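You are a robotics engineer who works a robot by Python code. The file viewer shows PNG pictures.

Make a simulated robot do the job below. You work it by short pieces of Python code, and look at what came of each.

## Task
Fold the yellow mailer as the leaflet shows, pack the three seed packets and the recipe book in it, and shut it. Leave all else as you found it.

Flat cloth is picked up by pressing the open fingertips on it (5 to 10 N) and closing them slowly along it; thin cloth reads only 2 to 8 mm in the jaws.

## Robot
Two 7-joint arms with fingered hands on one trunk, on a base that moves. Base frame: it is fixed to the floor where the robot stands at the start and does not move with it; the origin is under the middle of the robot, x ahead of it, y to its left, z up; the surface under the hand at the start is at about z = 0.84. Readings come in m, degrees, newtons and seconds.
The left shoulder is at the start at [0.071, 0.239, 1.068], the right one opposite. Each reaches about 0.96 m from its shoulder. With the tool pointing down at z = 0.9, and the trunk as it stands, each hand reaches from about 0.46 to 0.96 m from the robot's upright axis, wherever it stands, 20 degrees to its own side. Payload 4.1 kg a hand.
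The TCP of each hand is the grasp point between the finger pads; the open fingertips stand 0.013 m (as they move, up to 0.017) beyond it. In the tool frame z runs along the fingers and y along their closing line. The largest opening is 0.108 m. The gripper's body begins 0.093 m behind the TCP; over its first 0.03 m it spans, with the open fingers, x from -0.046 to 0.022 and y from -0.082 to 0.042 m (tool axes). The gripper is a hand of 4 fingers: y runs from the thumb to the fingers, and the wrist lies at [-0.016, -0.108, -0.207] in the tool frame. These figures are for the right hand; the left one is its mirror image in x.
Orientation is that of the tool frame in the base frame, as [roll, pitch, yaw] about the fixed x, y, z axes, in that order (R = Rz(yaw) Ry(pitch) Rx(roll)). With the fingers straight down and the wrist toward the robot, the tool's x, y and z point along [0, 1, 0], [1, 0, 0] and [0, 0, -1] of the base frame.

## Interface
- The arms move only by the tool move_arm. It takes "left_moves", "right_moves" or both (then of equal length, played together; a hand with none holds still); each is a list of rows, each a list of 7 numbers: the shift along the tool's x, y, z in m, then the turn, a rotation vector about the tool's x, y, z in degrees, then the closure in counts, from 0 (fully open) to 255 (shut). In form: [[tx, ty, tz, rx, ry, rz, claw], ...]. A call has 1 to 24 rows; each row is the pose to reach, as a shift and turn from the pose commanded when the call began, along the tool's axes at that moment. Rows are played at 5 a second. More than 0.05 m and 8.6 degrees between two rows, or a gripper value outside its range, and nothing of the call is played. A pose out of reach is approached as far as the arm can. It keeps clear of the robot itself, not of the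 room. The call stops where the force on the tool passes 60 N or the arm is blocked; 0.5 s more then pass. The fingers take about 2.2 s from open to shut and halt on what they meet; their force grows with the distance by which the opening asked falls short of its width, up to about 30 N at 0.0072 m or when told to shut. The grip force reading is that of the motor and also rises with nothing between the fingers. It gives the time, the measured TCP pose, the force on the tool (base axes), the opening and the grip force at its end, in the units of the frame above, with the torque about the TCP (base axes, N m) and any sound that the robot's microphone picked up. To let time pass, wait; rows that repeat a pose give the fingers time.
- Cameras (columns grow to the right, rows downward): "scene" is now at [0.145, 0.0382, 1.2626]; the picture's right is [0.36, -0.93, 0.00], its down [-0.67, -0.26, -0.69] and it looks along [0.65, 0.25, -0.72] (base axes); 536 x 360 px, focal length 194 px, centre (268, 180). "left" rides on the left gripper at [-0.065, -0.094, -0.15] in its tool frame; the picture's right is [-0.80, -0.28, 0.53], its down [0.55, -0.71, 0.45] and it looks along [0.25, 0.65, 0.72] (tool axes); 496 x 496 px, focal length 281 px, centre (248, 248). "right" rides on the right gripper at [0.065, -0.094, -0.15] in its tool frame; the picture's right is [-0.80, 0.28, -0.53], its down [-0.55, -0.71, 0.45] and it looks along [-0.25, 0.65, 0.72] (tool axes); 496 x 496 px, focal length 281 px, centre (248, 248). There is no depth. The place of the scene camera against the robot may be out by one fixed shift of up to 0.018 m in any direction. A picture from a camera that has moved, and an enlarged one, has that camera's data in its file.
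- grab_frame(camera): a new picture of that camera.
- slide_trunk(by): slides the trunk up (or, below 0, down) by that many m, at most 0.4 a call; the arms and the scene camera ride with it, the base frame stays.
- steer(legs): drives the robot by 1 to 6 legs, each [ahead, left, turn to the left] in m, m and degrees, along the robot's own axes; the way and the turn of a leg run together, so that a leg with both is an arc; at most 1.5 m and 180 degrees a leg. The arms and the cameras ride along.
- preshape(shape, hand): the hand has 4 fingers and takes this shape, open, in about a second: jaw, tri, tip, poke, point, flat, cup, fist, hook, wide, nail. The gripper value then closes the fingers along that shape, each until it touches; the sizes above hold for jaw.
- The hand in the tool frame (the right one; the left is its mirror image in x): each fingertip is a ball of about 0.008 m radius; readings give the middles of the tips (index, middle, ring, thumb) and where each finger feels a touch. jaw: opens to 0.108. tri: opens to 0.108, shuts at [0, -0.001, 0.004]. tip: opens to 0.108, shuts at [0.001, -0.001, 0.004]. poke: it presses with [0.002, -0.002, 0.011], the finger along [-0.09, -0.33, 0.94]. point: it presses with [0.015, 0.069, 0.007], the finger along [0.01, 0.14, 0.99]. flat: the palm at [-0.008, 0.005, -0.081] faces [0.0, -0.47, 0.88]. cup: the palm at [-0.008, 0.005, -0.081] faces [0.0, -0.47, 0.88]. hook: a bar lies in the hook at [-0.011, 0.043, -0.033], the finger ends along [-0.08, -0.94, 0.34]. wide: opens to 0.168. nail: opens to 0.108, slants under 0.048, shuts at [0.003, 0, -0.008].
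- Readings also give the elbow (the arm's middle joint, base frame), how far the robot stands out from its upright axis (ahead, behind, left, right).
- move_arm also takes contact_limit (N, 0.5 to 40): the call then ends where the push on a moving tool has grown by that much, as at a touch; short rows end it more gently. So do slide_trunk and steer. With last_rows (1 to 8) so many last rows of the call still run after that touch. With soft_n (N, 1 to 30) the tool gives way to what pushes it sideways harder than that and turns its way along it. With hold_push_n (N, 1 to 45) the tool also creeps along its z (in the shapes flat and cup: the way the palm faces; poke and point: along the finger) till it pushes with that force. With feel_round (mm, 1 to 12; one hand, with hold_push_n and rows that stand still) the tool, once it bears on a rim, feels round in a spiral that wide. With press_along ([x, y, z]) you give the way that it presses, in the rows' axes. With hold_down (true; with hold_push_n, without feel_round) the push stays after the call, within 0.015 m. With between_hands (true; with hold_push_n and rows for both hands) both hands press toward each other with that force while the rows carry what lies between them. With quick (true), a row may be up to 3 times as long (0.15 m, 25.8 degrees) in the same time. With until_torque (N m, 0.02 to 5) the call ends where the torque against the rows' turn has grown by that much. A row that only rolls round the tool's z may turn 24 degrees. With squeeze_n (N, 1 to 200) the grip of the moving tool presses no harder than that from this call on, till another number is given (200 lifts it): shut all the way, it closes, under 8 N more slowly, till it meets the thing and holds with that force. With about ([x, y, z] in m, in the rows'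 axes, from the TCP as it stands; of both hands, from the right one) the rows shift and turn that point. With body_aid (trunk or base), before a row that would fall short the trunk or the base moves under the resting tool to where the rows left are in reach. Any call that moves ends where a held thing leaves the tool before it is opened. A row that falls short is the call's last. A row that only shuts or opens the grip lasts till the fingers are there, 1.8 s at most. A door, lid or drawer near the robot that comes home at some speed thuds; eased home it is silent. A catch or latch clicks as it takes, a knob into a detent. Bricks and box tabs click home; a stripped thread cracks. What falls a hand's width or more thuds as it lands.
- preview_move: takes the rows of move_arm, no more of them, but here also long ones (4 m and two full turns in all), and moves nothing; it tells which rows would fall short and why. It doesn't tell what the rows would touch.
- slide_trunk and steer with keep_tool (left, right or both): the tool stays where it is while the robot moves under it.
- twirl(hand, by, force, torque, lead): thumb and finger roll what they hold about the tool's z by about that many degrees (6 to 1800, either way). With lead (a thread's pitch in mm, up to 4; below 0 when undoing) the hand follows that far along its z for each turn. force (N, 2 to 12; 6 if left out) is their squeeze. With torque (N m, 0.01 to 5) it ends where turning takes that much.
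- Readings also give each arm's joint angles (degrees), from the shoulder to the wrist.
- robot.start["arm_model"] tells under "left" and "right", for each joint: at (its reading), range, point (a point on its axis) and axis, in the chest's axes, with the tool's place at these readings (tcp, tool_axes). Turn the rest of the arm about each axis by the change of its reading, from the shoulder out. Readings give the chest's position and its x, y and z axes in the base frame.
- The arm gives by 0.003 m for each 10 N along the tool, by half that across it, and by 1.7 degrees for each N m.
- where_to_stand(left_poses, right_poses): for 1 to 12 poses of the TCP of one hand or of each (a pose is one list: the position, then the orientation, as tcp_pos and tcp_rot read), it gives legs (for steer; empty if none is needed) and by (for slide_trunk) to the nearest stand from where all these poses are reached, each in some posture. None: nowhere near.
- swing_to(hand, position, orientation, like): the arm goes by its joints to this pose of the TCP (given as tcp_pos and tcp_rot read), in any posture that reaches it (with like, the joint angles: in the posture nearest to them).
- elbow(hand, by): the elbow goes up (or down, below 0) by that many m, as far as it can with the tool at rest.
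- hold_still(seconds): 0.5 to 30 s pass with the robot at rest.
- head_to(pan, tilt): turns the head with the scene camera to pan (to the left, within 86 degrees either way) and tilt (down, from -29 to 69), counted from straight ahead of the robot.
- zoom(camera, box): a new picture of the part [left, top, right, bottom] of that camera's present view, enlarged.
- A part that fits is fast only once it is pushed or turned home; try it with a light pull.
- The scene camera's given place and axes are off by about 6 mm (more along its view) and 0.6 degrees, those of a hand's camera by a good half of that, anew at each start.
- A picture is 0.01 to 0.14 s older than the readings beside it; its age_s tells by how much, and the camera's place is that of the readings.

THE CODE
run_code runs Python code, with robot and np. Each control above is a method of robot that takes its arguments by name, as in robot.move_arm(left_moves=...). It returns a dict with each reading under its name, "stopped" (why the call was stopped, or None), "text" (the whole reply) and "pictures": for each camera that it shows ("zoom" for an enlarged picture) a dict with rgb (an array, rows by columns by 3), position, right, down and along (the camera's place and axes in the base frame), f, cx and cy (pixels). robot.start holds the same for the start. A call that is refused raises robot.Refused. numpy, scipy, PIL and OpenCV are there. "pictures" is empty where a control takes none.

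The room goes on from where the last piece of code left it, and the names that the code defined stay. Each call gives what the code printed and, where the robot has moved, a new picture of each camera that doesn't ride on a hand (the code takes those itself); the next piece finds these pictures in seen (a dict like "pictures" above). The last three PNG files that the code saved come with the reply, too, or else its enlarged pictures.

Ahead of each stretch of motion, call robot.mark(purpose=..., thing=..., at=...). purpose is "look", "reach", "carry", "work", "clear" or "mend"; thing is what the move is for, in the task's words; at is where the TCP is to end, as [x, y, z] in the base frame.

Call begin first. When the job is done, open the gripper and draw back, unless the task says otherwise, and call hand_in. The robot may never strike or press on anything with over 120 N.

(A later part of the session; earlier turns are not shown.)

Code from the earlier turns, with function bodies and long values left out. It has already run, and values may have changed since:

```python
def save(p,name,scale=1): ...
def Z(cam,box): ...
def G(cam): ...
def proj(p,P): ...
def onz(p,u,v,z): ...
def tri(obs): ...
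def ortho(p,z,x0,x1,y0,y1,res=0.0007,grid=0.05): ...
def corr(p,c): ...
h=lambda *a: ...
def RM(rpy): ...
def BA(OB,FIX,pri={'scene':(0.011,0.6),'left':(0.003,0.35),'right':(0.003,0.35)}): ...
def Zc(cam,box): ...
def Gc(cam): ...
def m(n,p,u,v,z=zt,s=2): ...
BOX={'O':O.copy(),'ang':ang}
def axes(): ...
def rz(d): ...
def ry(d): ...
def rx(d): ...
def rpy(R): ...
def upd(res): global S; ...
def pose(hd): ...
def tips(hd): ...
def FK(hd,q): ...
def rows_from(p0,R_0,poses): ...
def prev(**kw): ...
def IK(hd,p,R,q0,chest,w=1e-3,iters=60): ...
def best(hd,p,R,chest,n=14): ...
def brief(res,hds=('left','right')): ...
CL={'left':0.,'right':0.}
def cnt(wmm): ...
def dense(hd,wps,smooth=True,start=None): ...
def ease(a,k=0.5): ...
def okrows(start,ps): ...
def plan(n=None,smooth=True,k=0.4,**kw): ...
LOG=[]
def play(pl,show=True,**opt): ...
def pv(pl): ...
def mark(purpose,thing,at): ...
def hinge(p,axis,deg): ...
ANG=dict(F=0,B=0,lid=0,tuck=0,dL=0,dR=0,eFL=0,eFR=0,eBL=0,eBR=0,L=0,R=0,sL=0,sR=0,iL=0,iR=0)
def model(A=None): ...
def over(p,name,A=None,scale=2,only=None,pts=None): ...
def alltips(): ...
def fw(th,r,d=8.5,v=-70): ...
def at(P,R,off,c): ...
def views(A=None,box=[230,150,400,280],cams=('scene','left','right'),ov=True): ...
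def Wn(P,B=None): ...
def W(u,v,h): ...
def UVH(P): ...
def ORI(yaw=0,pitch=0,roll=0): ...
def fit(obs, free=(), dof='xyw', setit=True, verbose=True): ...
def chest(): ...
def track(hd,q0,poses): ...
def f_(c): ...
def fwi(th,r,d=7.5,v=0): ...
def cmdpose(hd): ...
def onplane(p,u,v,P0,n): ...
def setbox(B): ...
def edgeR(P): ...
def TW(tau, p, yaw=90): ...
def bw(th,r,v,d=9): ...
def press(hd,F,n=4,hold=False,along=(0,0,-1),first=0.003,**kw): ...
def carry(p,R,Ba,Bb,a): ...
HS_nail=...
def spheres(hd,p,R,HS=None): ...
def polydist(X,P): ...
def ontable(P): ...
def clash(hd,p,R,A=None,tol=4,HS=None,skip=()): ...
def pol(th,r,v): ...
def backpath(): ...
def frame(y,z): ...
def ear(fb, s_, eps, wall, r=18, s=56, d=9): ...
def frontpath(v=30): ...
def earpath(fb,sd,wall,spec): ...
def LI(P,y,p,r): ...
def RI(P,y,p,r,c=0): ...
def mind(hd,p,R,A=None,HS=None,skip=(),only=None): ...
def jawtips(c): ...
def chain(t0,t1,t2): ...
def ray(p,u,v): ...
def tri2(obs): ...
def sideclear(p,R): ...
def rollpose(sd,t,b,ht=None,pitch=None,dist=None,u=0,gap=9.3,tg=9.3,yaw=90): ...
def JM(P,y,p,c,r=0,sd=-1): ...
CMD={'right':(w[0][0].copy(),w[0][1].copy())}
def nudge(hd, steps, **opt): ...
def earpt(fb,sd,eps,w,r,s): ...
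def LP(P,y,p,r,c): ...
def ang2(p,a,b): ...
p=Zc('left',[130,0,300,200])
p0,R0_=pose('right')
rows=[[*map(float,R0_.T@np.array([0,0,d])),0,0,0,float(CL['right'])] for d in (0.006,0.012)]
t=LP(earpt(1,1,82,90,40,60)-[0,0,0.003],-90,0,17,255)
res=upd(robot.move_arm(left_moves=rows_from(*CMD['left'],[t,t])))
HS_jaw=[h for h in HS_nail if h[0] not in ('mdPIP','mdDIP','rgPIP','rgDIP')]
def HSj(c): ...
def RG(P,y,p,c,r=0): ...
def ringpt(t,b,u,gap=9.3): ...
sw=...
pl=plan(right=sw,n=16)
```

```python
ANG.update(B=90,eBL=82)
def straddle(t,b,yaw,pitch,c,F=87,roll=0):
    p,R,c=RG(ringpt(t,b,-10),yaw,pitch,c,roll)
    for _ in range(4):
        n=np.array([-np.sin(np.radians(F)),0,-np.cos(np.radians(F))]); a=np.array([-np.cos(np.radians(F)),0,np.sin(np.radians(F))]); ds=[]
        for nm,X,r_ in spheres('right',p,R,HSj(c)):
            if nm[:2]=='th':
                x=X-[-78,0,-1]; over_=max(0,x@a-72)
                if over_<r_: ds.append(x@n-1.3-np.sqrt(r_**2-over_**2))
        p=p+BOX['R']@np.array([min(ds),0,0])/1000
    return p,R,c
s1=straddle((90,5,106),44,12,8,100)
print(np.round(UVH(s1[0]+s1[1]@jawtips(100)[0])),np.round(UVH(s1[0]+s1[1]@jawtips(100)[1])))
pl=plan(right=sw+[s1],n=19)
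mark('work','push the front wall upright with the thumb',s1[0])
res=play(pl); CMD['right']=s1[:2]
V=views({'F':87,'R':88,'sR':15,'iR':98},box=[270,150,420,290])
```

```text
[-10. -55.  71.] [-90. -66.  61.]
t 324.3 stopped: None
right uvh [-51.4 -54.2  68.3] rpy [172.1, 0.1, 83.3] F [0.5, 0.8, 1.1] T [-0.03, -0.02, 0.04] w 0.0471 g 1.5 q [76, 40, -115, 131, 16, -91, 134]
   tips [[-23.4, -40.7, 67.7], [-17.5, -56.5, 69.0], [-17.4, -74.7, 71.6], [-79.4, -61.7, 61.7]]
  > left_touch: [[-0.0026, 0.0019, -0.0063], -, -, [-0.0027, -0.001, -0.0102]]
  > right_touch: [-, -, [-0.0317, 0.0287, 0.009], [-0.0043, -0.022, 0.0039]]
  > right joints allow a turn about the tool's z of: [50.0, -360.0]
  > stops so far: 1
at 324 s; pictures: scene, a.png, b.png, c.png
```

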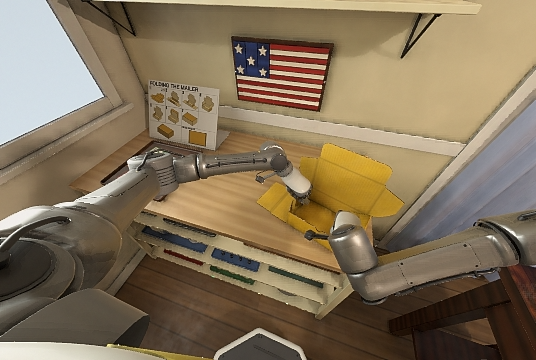

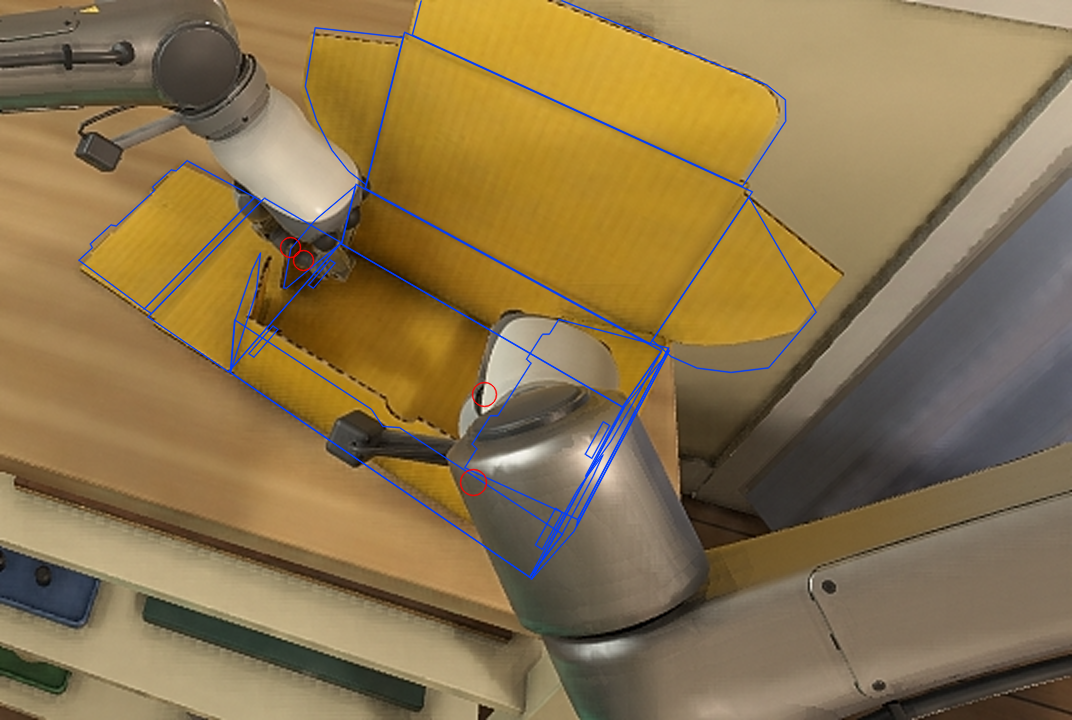

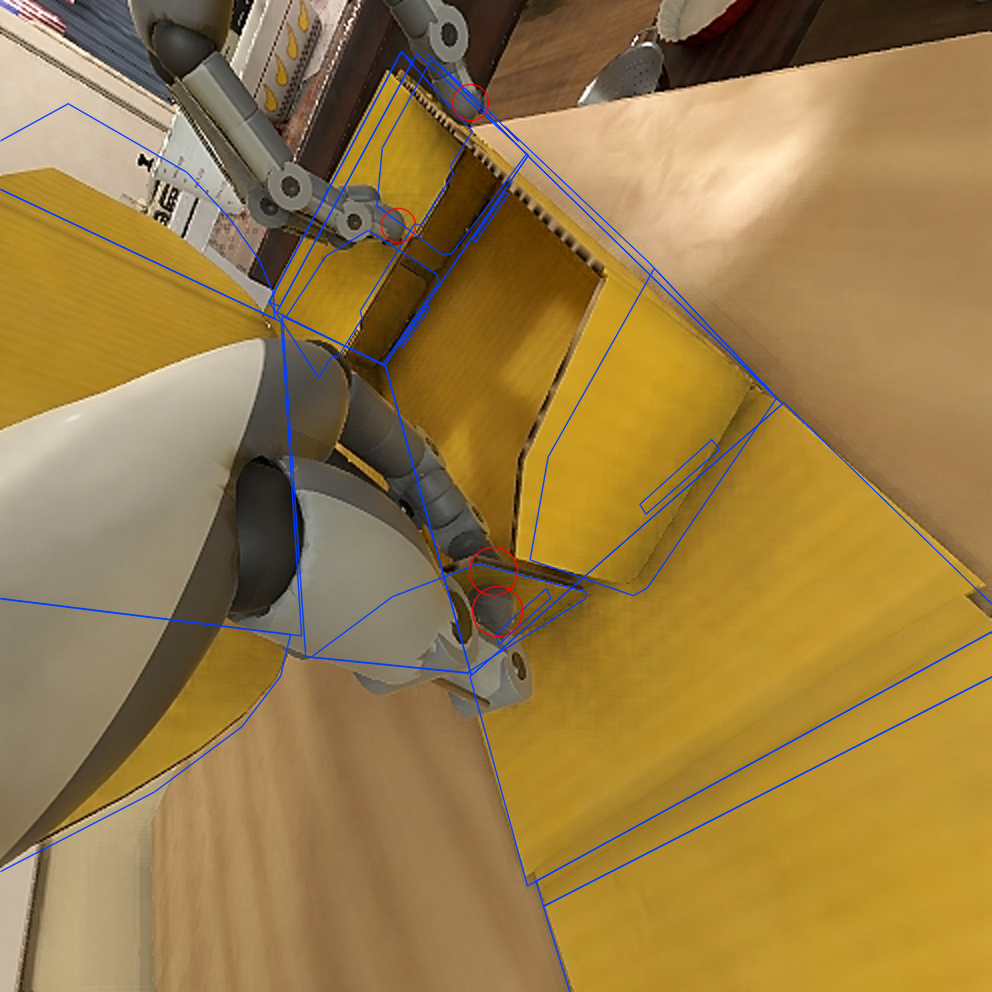

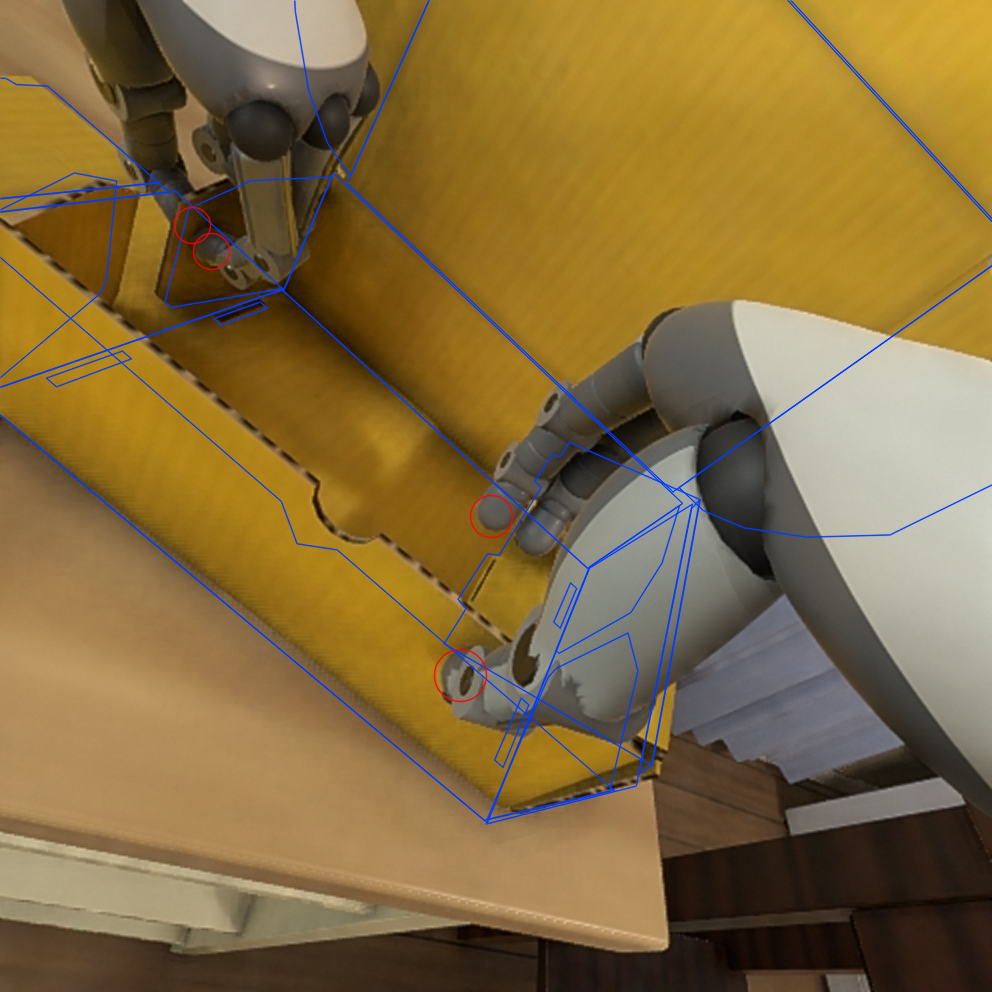

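```python
print(LOG[-1]); print([round(c) for _,_,c in pl['right']], np.round(UVH(s1[0])))
p=Zc('left',[130,10,310,200]); save(p,'a.png',2); PL1=p
p=Zc('right',[200,230,380,430]); save(p,'b.png',2); PR1=p
```

```text
t: 324.3
left_tcp_pos: [0.6368, 0.0684, 0.8733]
left_tcp_rot: [179.9, -16.8, -18.8]
left_wrist_force: [0.7, -0.4, 5.8]
left_torque: [0.01, 0.1, -0.06]
left_width: 0.0003
left_grasp_force: 10.5
left_shape: nail
left_fingertips: [[-0.0043, 0.0074, -0.0088], [0.0086, -0.0017, -0.0628], [0.0283, -0.0055, -0.0706], [-0.0011, -0.0064, -0.009]]
left_touch: [[-0.0026, 0.0019, -0.0063], -, -, [-0.0027, -0.001, -0.0102]]
left_joint angles: [51.2, 40.2, -60.0, 94.4, 86.9, -53.9, -63.9]
left_elbow: [0.3811, 0.4196, 1.1297]
right_tcp_pos: [0.5087, -0.0789, 0.9098]
right_tcp_rot: [172.1, 0.1, 83.3]
right_wrist_force: [0.5, 0.8, 1.1]
right_torque: [-0.03, -0.02, 0.04]
right_width: 0.0471
right_grasp_force: 1.5
right_shape: jaw
right_fingertips: [[0.0073, 0.0298, 0.0047], [-0.0094, 0.0324, 0.0038], [-0.0272, 0.0291, 0.0008], [-0.0014, -0.0296, 0.0026]]
right_touch: [-, -, [-0.0317, 0.0287, 0.009], [-0.0043, -0.022, 0.0039]]
right_joint angles: [75.7, 39.7, -115.1, 131.2, 15.6, -91.4, 133.6]
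right_elbow: [0.4412, -0.3814, 1.2408]
right joints allow a turn about the tool's z of: [50.0, -360.0]
trunk travel left (down, up): [-0.796, 0.144]
robot x, y, heading: [0.0019, -0.0004, -0.1]
stands out: [0.682, 0.289, 0.497, 0.458]
chest position: [0.0048, 0.0011, 1.2876]
chest axes: [[1.0, 0.0001, -0.0035], [-0.0001, 1.0, -0.0003], [0.0035, 0.0003, 1.0]]
head pan, tilt: [21.2, 45.8]
stops so far: 1
[125, 108, 92, 80, 66, 52, 39, 35, 30, 26, 22, 23, 23, 24, 25, 27, 36, 44, 100] [-52. -54.  69.]
at 324 s; pictures: a.png, b.png
```

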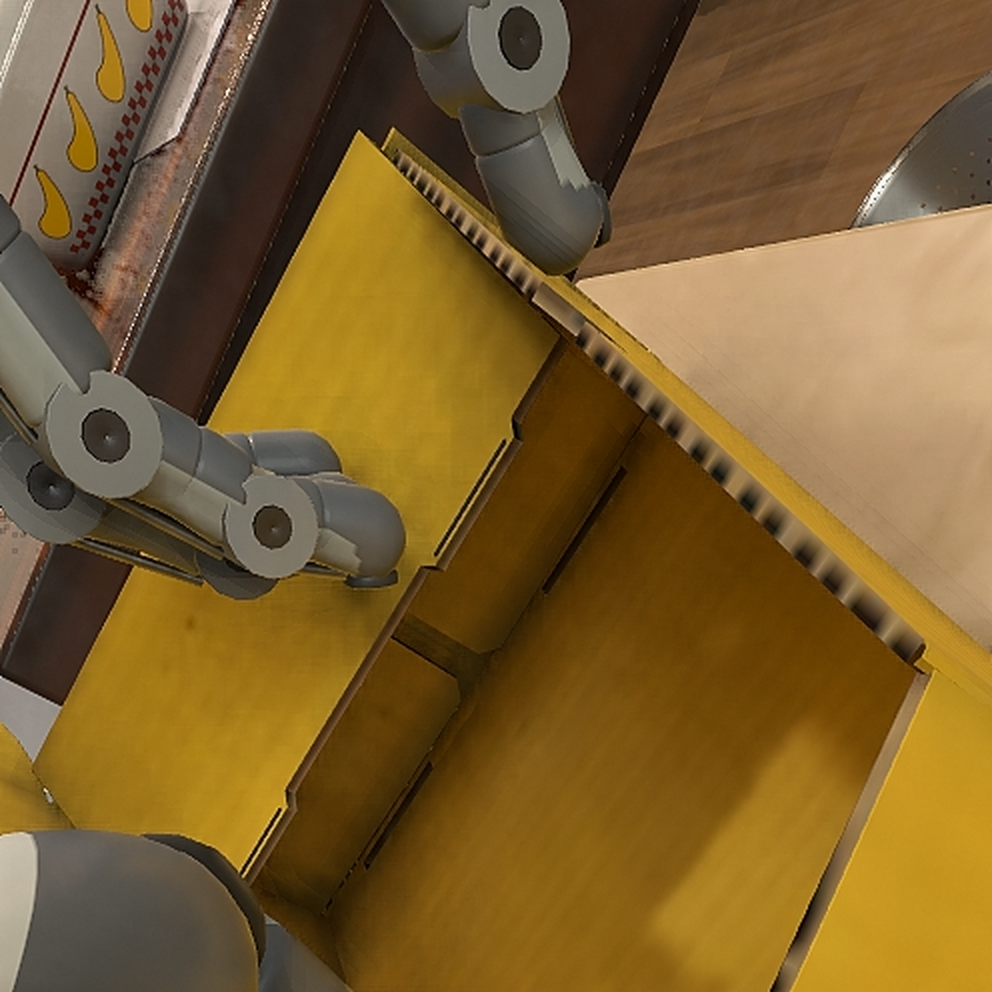

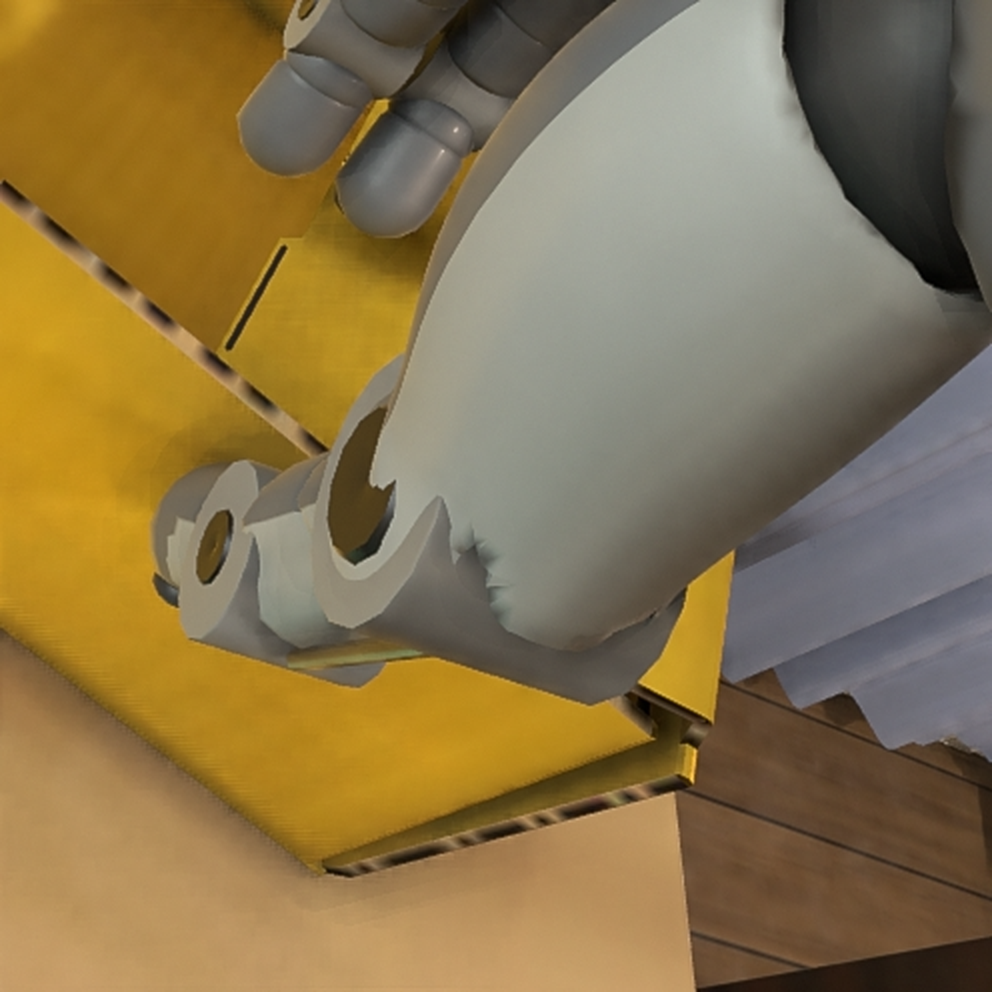

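```python
p=Zc('scene',[250,140,410,270]); save(p,'a.png',2); PS1=p
ANG.update(F=93,dR=0,R=88,sR=15,iR=103)
obs=[(V['scene'],186,162,'iL',10),(V['scene'],82,267,'iL',1),(V['scene'],149,318,'L',1),(V['scene'],250,317,'F',5),(V['scene'],390,400,'F',4),(V['scene'],750,190,'lid',1),(V['scene'],843,272,'dR',5),(V['scene'],316,35,'dL',5),(V['scene'],403,38,'lid',2),(V['scene'],270,257,'eFL',3)]
fit(obs,free=('F','B','dR','eFL'),dof='xyw')
over(PS1,'b.png',pts=alltips()); over(V['right'],'c.png',pts=alltips())
print(np.round(UVH(tips('right')),1))
```

```text
O [ 0.5796 -0.0483  0.8415] rpy [  0.       0.     -16.9784] {'F': np.float64(93.0), 'B': np.float64(92.0), 'dR': np.float64(-3.4), 'eFL': np.float64(71.6)} res [ 1.  2.  5.  3.  2.  3. 10.  6.  3.  1.]
[[-30.5 -37.4  67.7]
 [-25.1 -53.4  69. ]
 [-25.5 -71.6  71.6]
 [-87.1 -56.5  61.7]]
at 324 s; pictures: a.png, b.png, c.png
```

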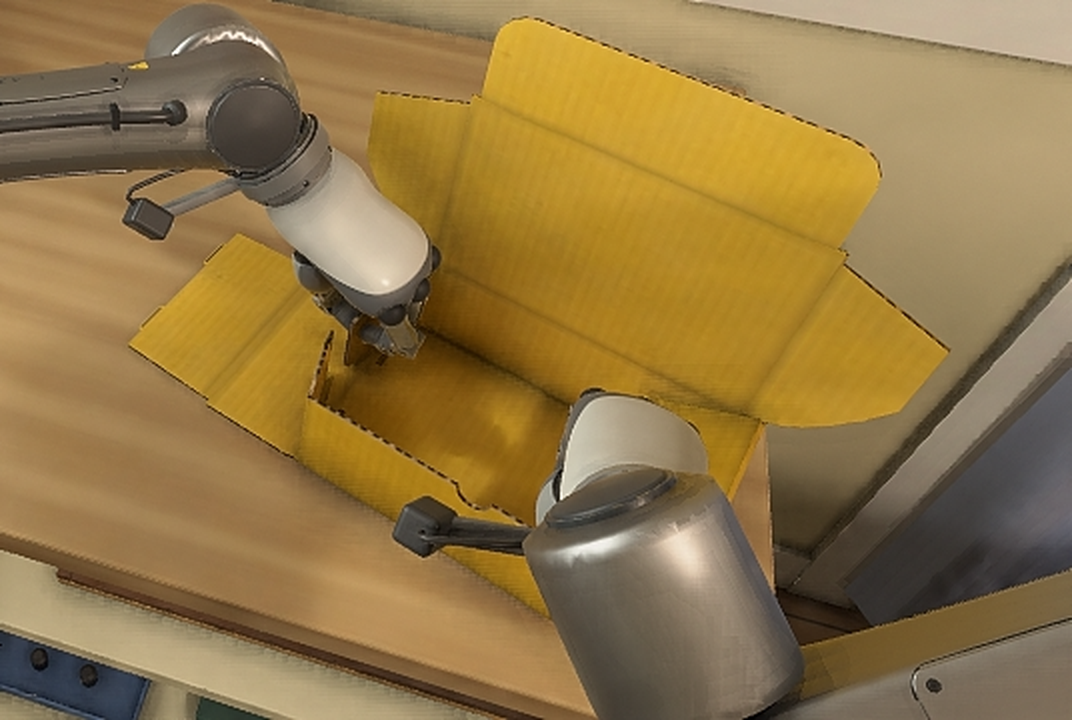

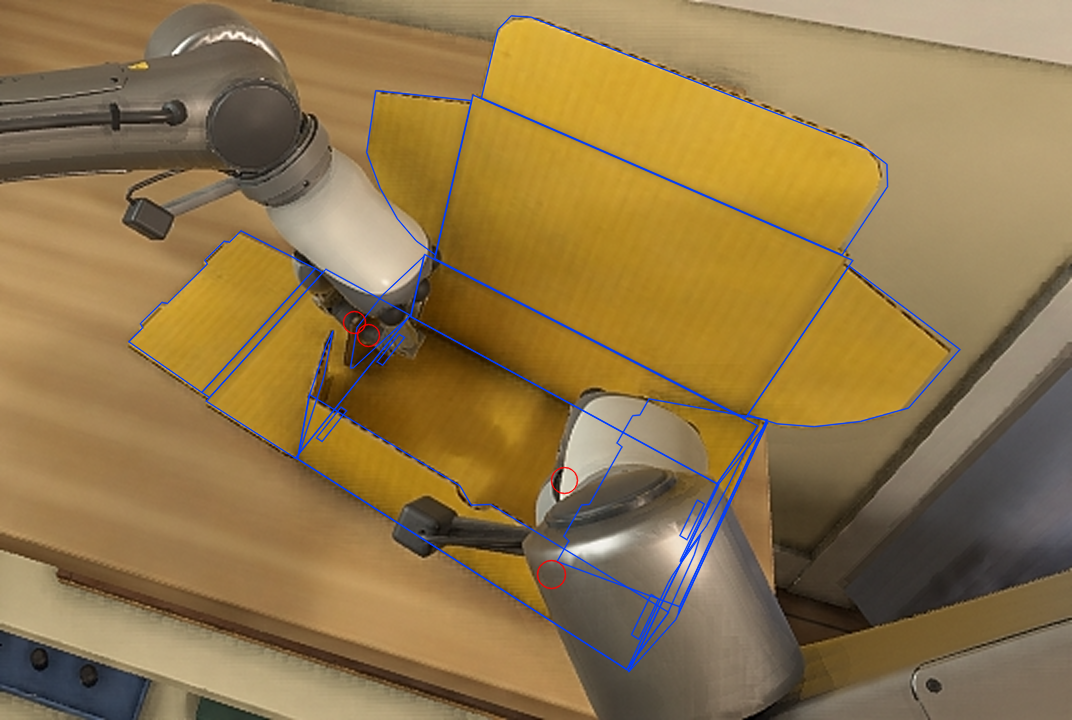

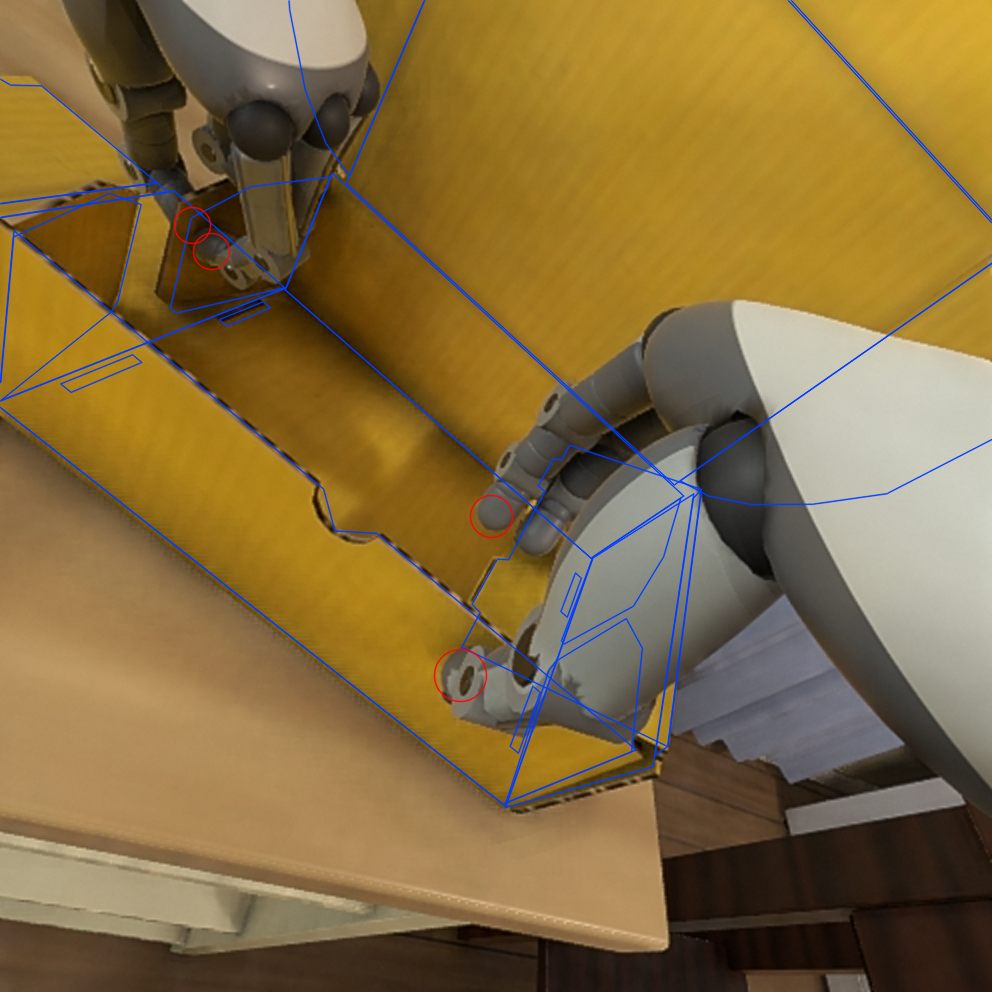

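```python
CL['right']=144
wp=[straddle(t,b,y,pt,144,F=88) for t,b,y,pt in (((88,20,103),44,11,8),((87,35,100),45,6,6),((87,52,98),46,-1,4),((88,66,97),47,-9,3))]
for (q,Q,c),t in zip(wp,((88,20,103),(87,35,100),(87,52,98),(88,66,97))):
    print(np.round(UVH(q+Q@np.array([-0.028,0.0315,0]))),np.round(UVH(q+Q@jawtips(c)[1])),clash('right',q,Q,{'R':t[0],'sR':t[1],'iR':t[2],'F':88},HS=HSj(c),tol=2))
pl=plan(right=wp,n=12)
mark('work','roll the right inner wall down over the ears',pl['right'][-1][0])
res=play(pl,contact_limit=9); CMD['right']=pl['right'][-1][:2]
V=views({'F':88,'R':88,'sR':66,'iR':97},box=[270,150,420,290])
```

```text
[-23. -76.  67.] [-89. -63.  56.] ['thtip/F 1']
[-25. -79.  58.] [-90. -60.  48.] ['thIP/F 1']
[-28. -84.  46.] [-90. -57.  39.] ['thIP/F 1']
[-32. -90.  37.] [-90. -55.  31.] ['thIP/F 1']
t 327.4 stopped: None
right uvh [-57.5 -56.7  34.2] rpy [176.8, 0.0, 63.9] F [-0.1, 2.6, 1.7] T [-0.02, 0.02, 0.12] w 0.047 g 0.1 q [70, 36, -108, 126, 29, -99, 143]
   tips [[-25.7, -53.4, 30.8], [-28.1, -71.3, 31.7], [-31.7, -88.8, 35.5], [-89.0, -54.7, 29.5]]
  > left_touch: [[-0.0019, 0.0026, -0.0067], -, -, [-0.0025, -0.0003, -0.0096]]
  > right_touch: [-, -, [-0.0334, 0.0311, 0.0052], [-0.0024, -0.0251, 0.0028]]
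  > right joints allow a turn about the tool's z of: [40.0, -360.0]
  > stops so far: 1
at 327 s; pictures: scene, a.png, b.png, c.png
```

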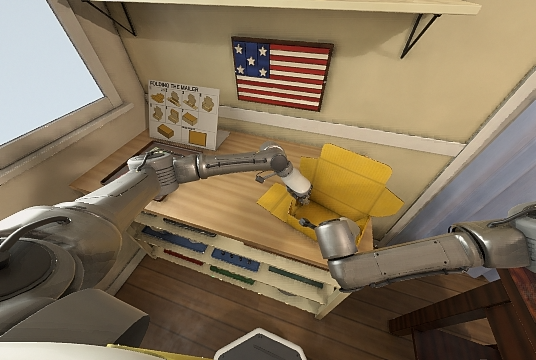

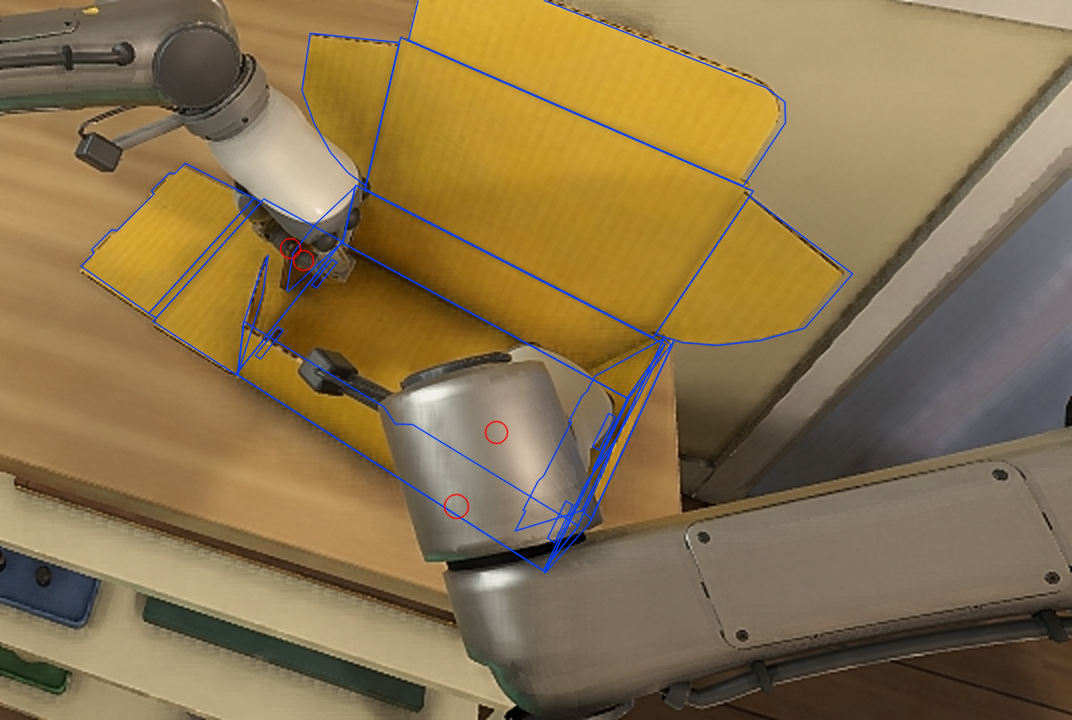

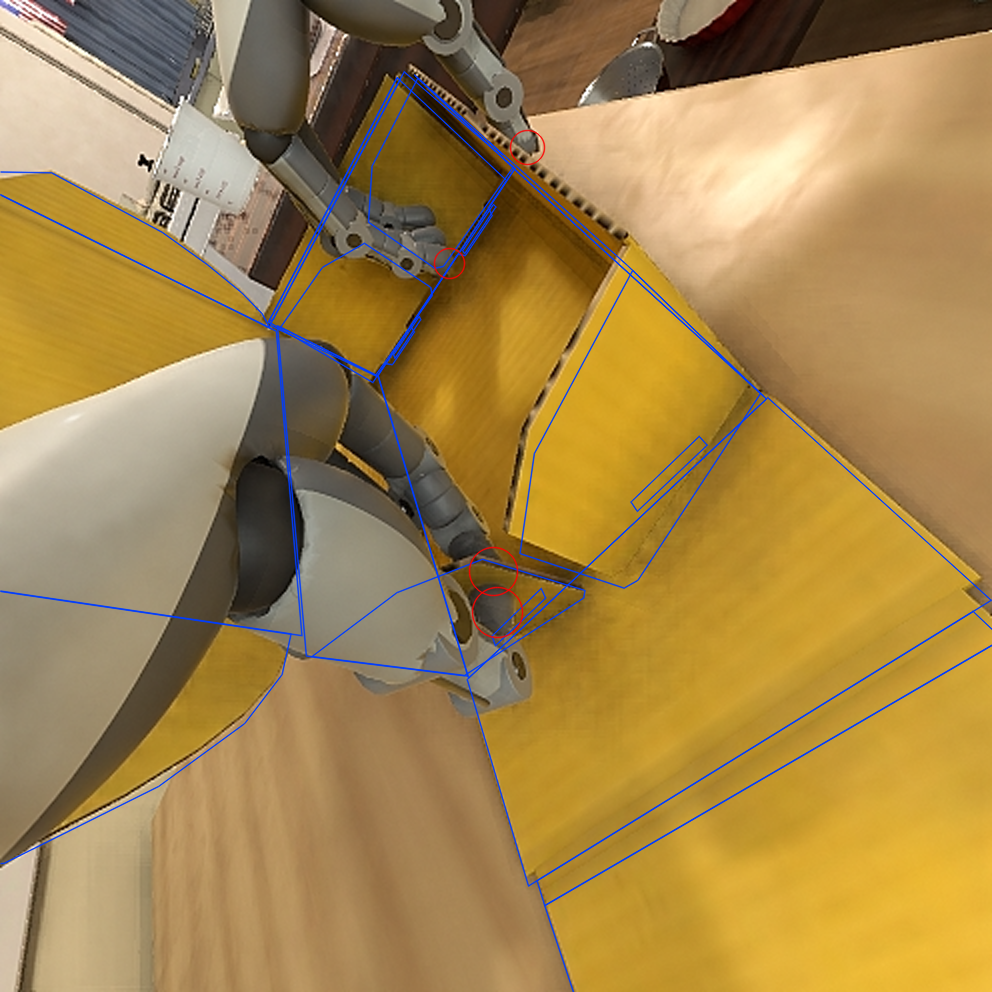

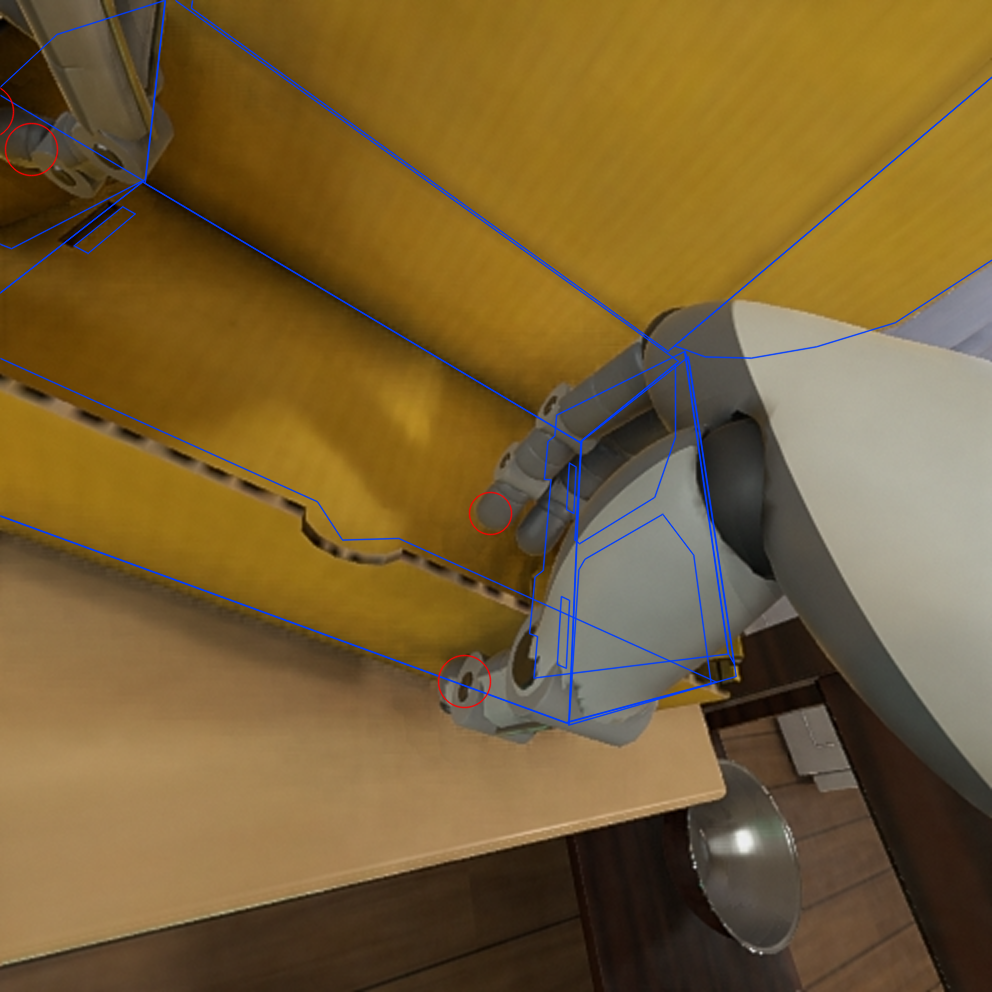

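```python
ANG.update(F=86,R=88,sR=60,iR=101)
p=Zc('left',[160,20,290,200]); save(p,'a.png',2); PL1=p
p=Zc('right',[320,290,410,380]); save(p,'b.png',2); PR1=p
p=Zc('scene',[335,195,385,240]); save(p,'c.png',2); PS1=p
```

```text
at 327 s; pictures: a.png, b.png, c.png
```

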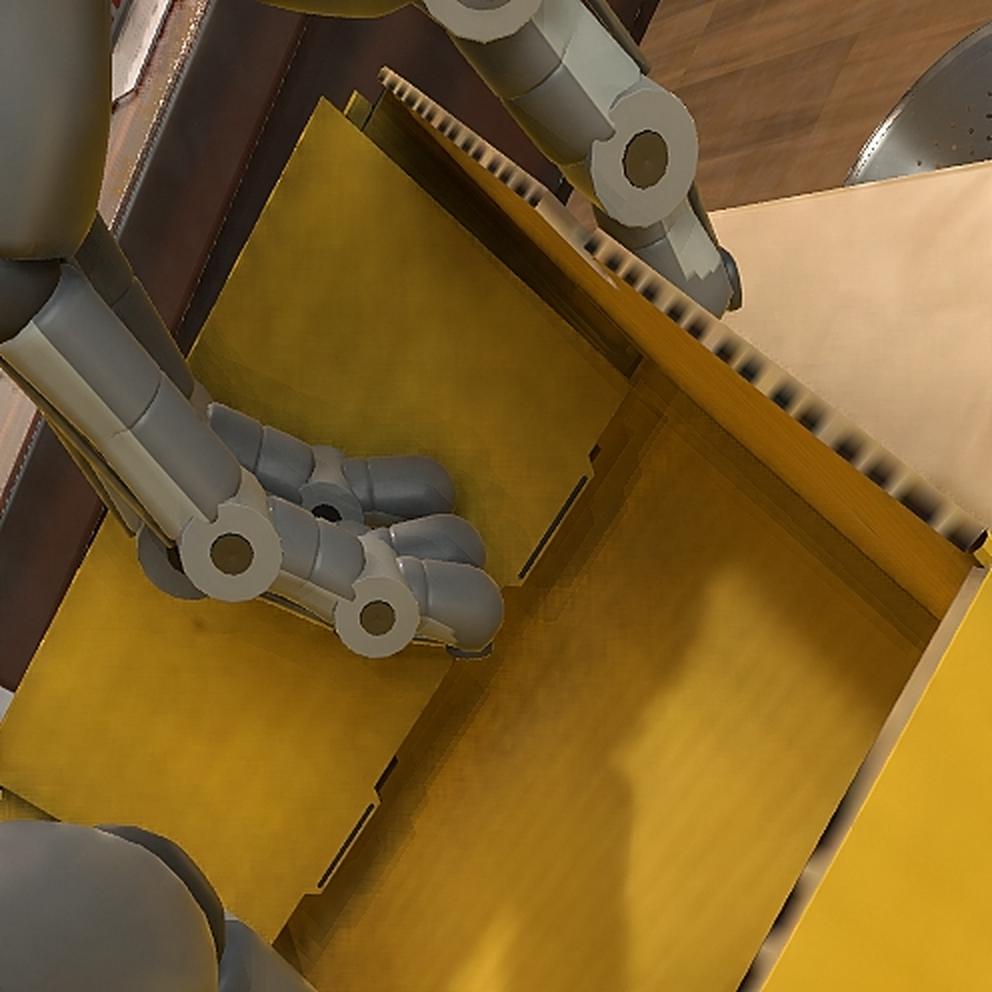

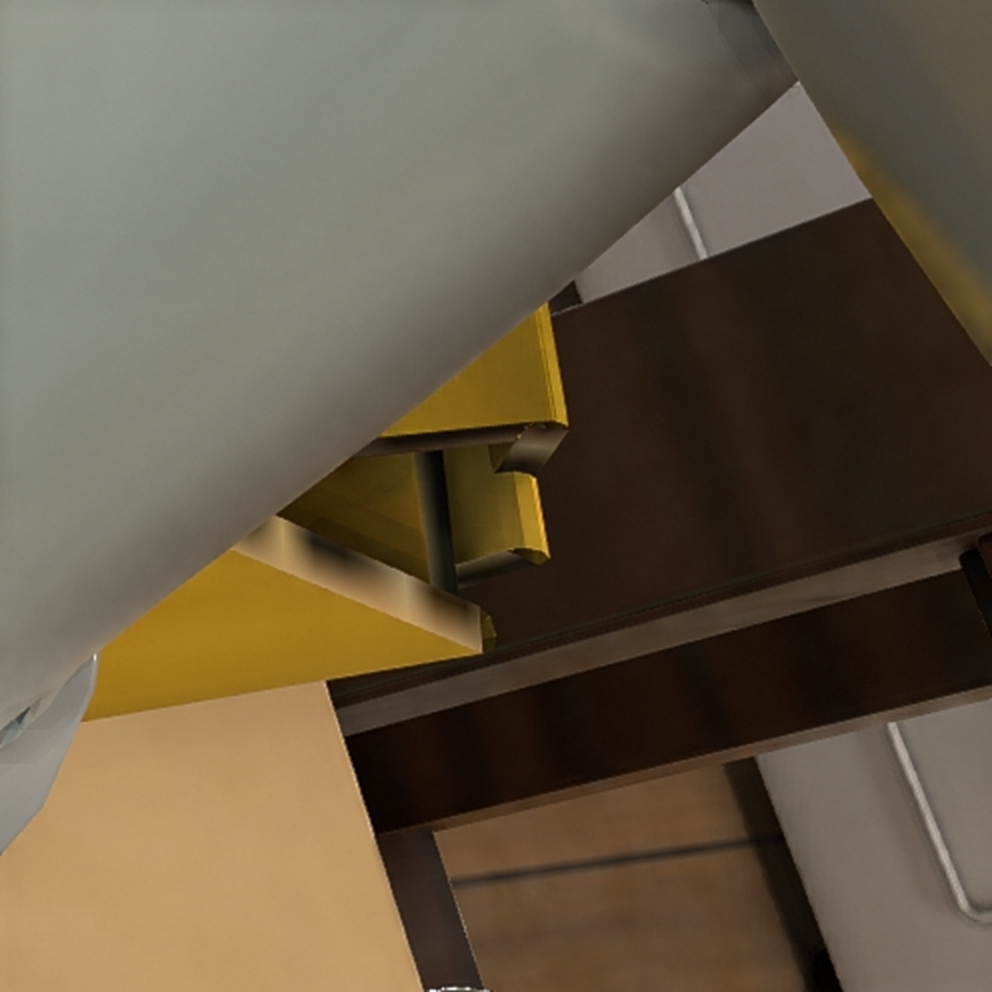

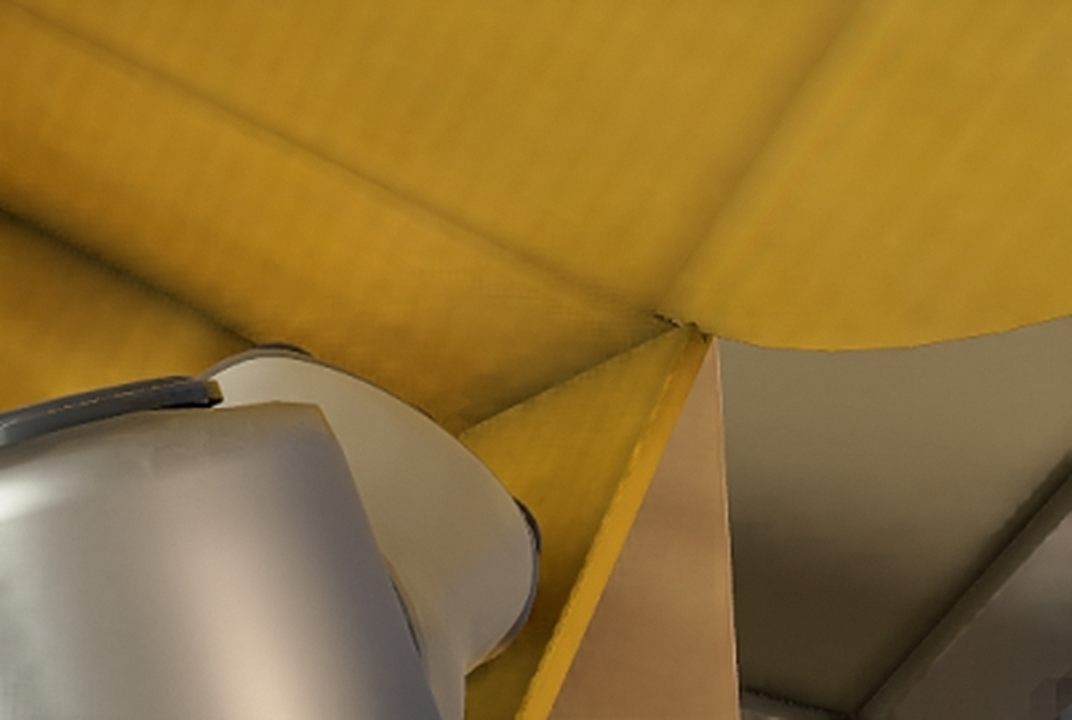

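```python
wp=[straddle(t,b,y,pt,144,F=87) for t,b,y,pt in (((88,70,102),48,-12,3),((89,76,104),48,-15,3),((89,76,108),48,-17,3))]
for (q,Q,c) in wp: print(np.round(UVH(q+Q@np.array([-0.028,0.0315,0]))),np.round(UVH(q+Q@jawtips(c)[1])))
pl=plan(right=wp,n=8)
mark('work','press the right inner wall out against the ears',pl['right'][-1][0])
res=play(pl,contact_limit=8); CMD['right']=pl['right'][-1][:2]
print(res['left_wrist_force'])
p=Zc('left',[160,20,290,200]); save(p,'a.png',2); PL1=p
p=Zc('right',[270,250,430,410]); save(p,'b.png',2); PR1=p
p=Zc('scene',[270,150,420,290]); over(p,'c.png',{'R':89,'sR':76,'iR':104}); PS1=p
```

```text
[-34. -97.  32.] [-90. -59.  26.]
[ -36. -102.   29.] [-90. -61.  23.]
[ -37. -106.   28.] [-90. -63.  23.]
t 329.6 stopped: None
right uvh [-59.1 -69.6  26.2] rpy [177.0, 0.1, 56.5] F [2.4, 3.3, 0.5] T [-0.13, 0.02, 0.27] w 0.0477 g 0.1 q [68, 35, -106, 125, 32, -102, 148]
   tips [[-27.1, -70.4, 22.7], [-31.8, -87.9, 23.7], [-36.7, -105.9, 27.1], [-89.6, -63.0, 22.9]]
  > left_touch: [[0.0006, 0.0032, -0.0026], [0.0129, 0.0042, -0.0325], -, [-0.0042, -0.0028, -0.0102]]
  > right_touch: [-, -, [-0.0359, 0.0464, -0.0131], -]
  > right joints allow a turn about the tool's z of: [30.0, -360.0]
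  > stops so far: 1
[-0.4, -0.9, 6.3]
at 330 s; pictures: scene, a.png, b.png, c.png
```

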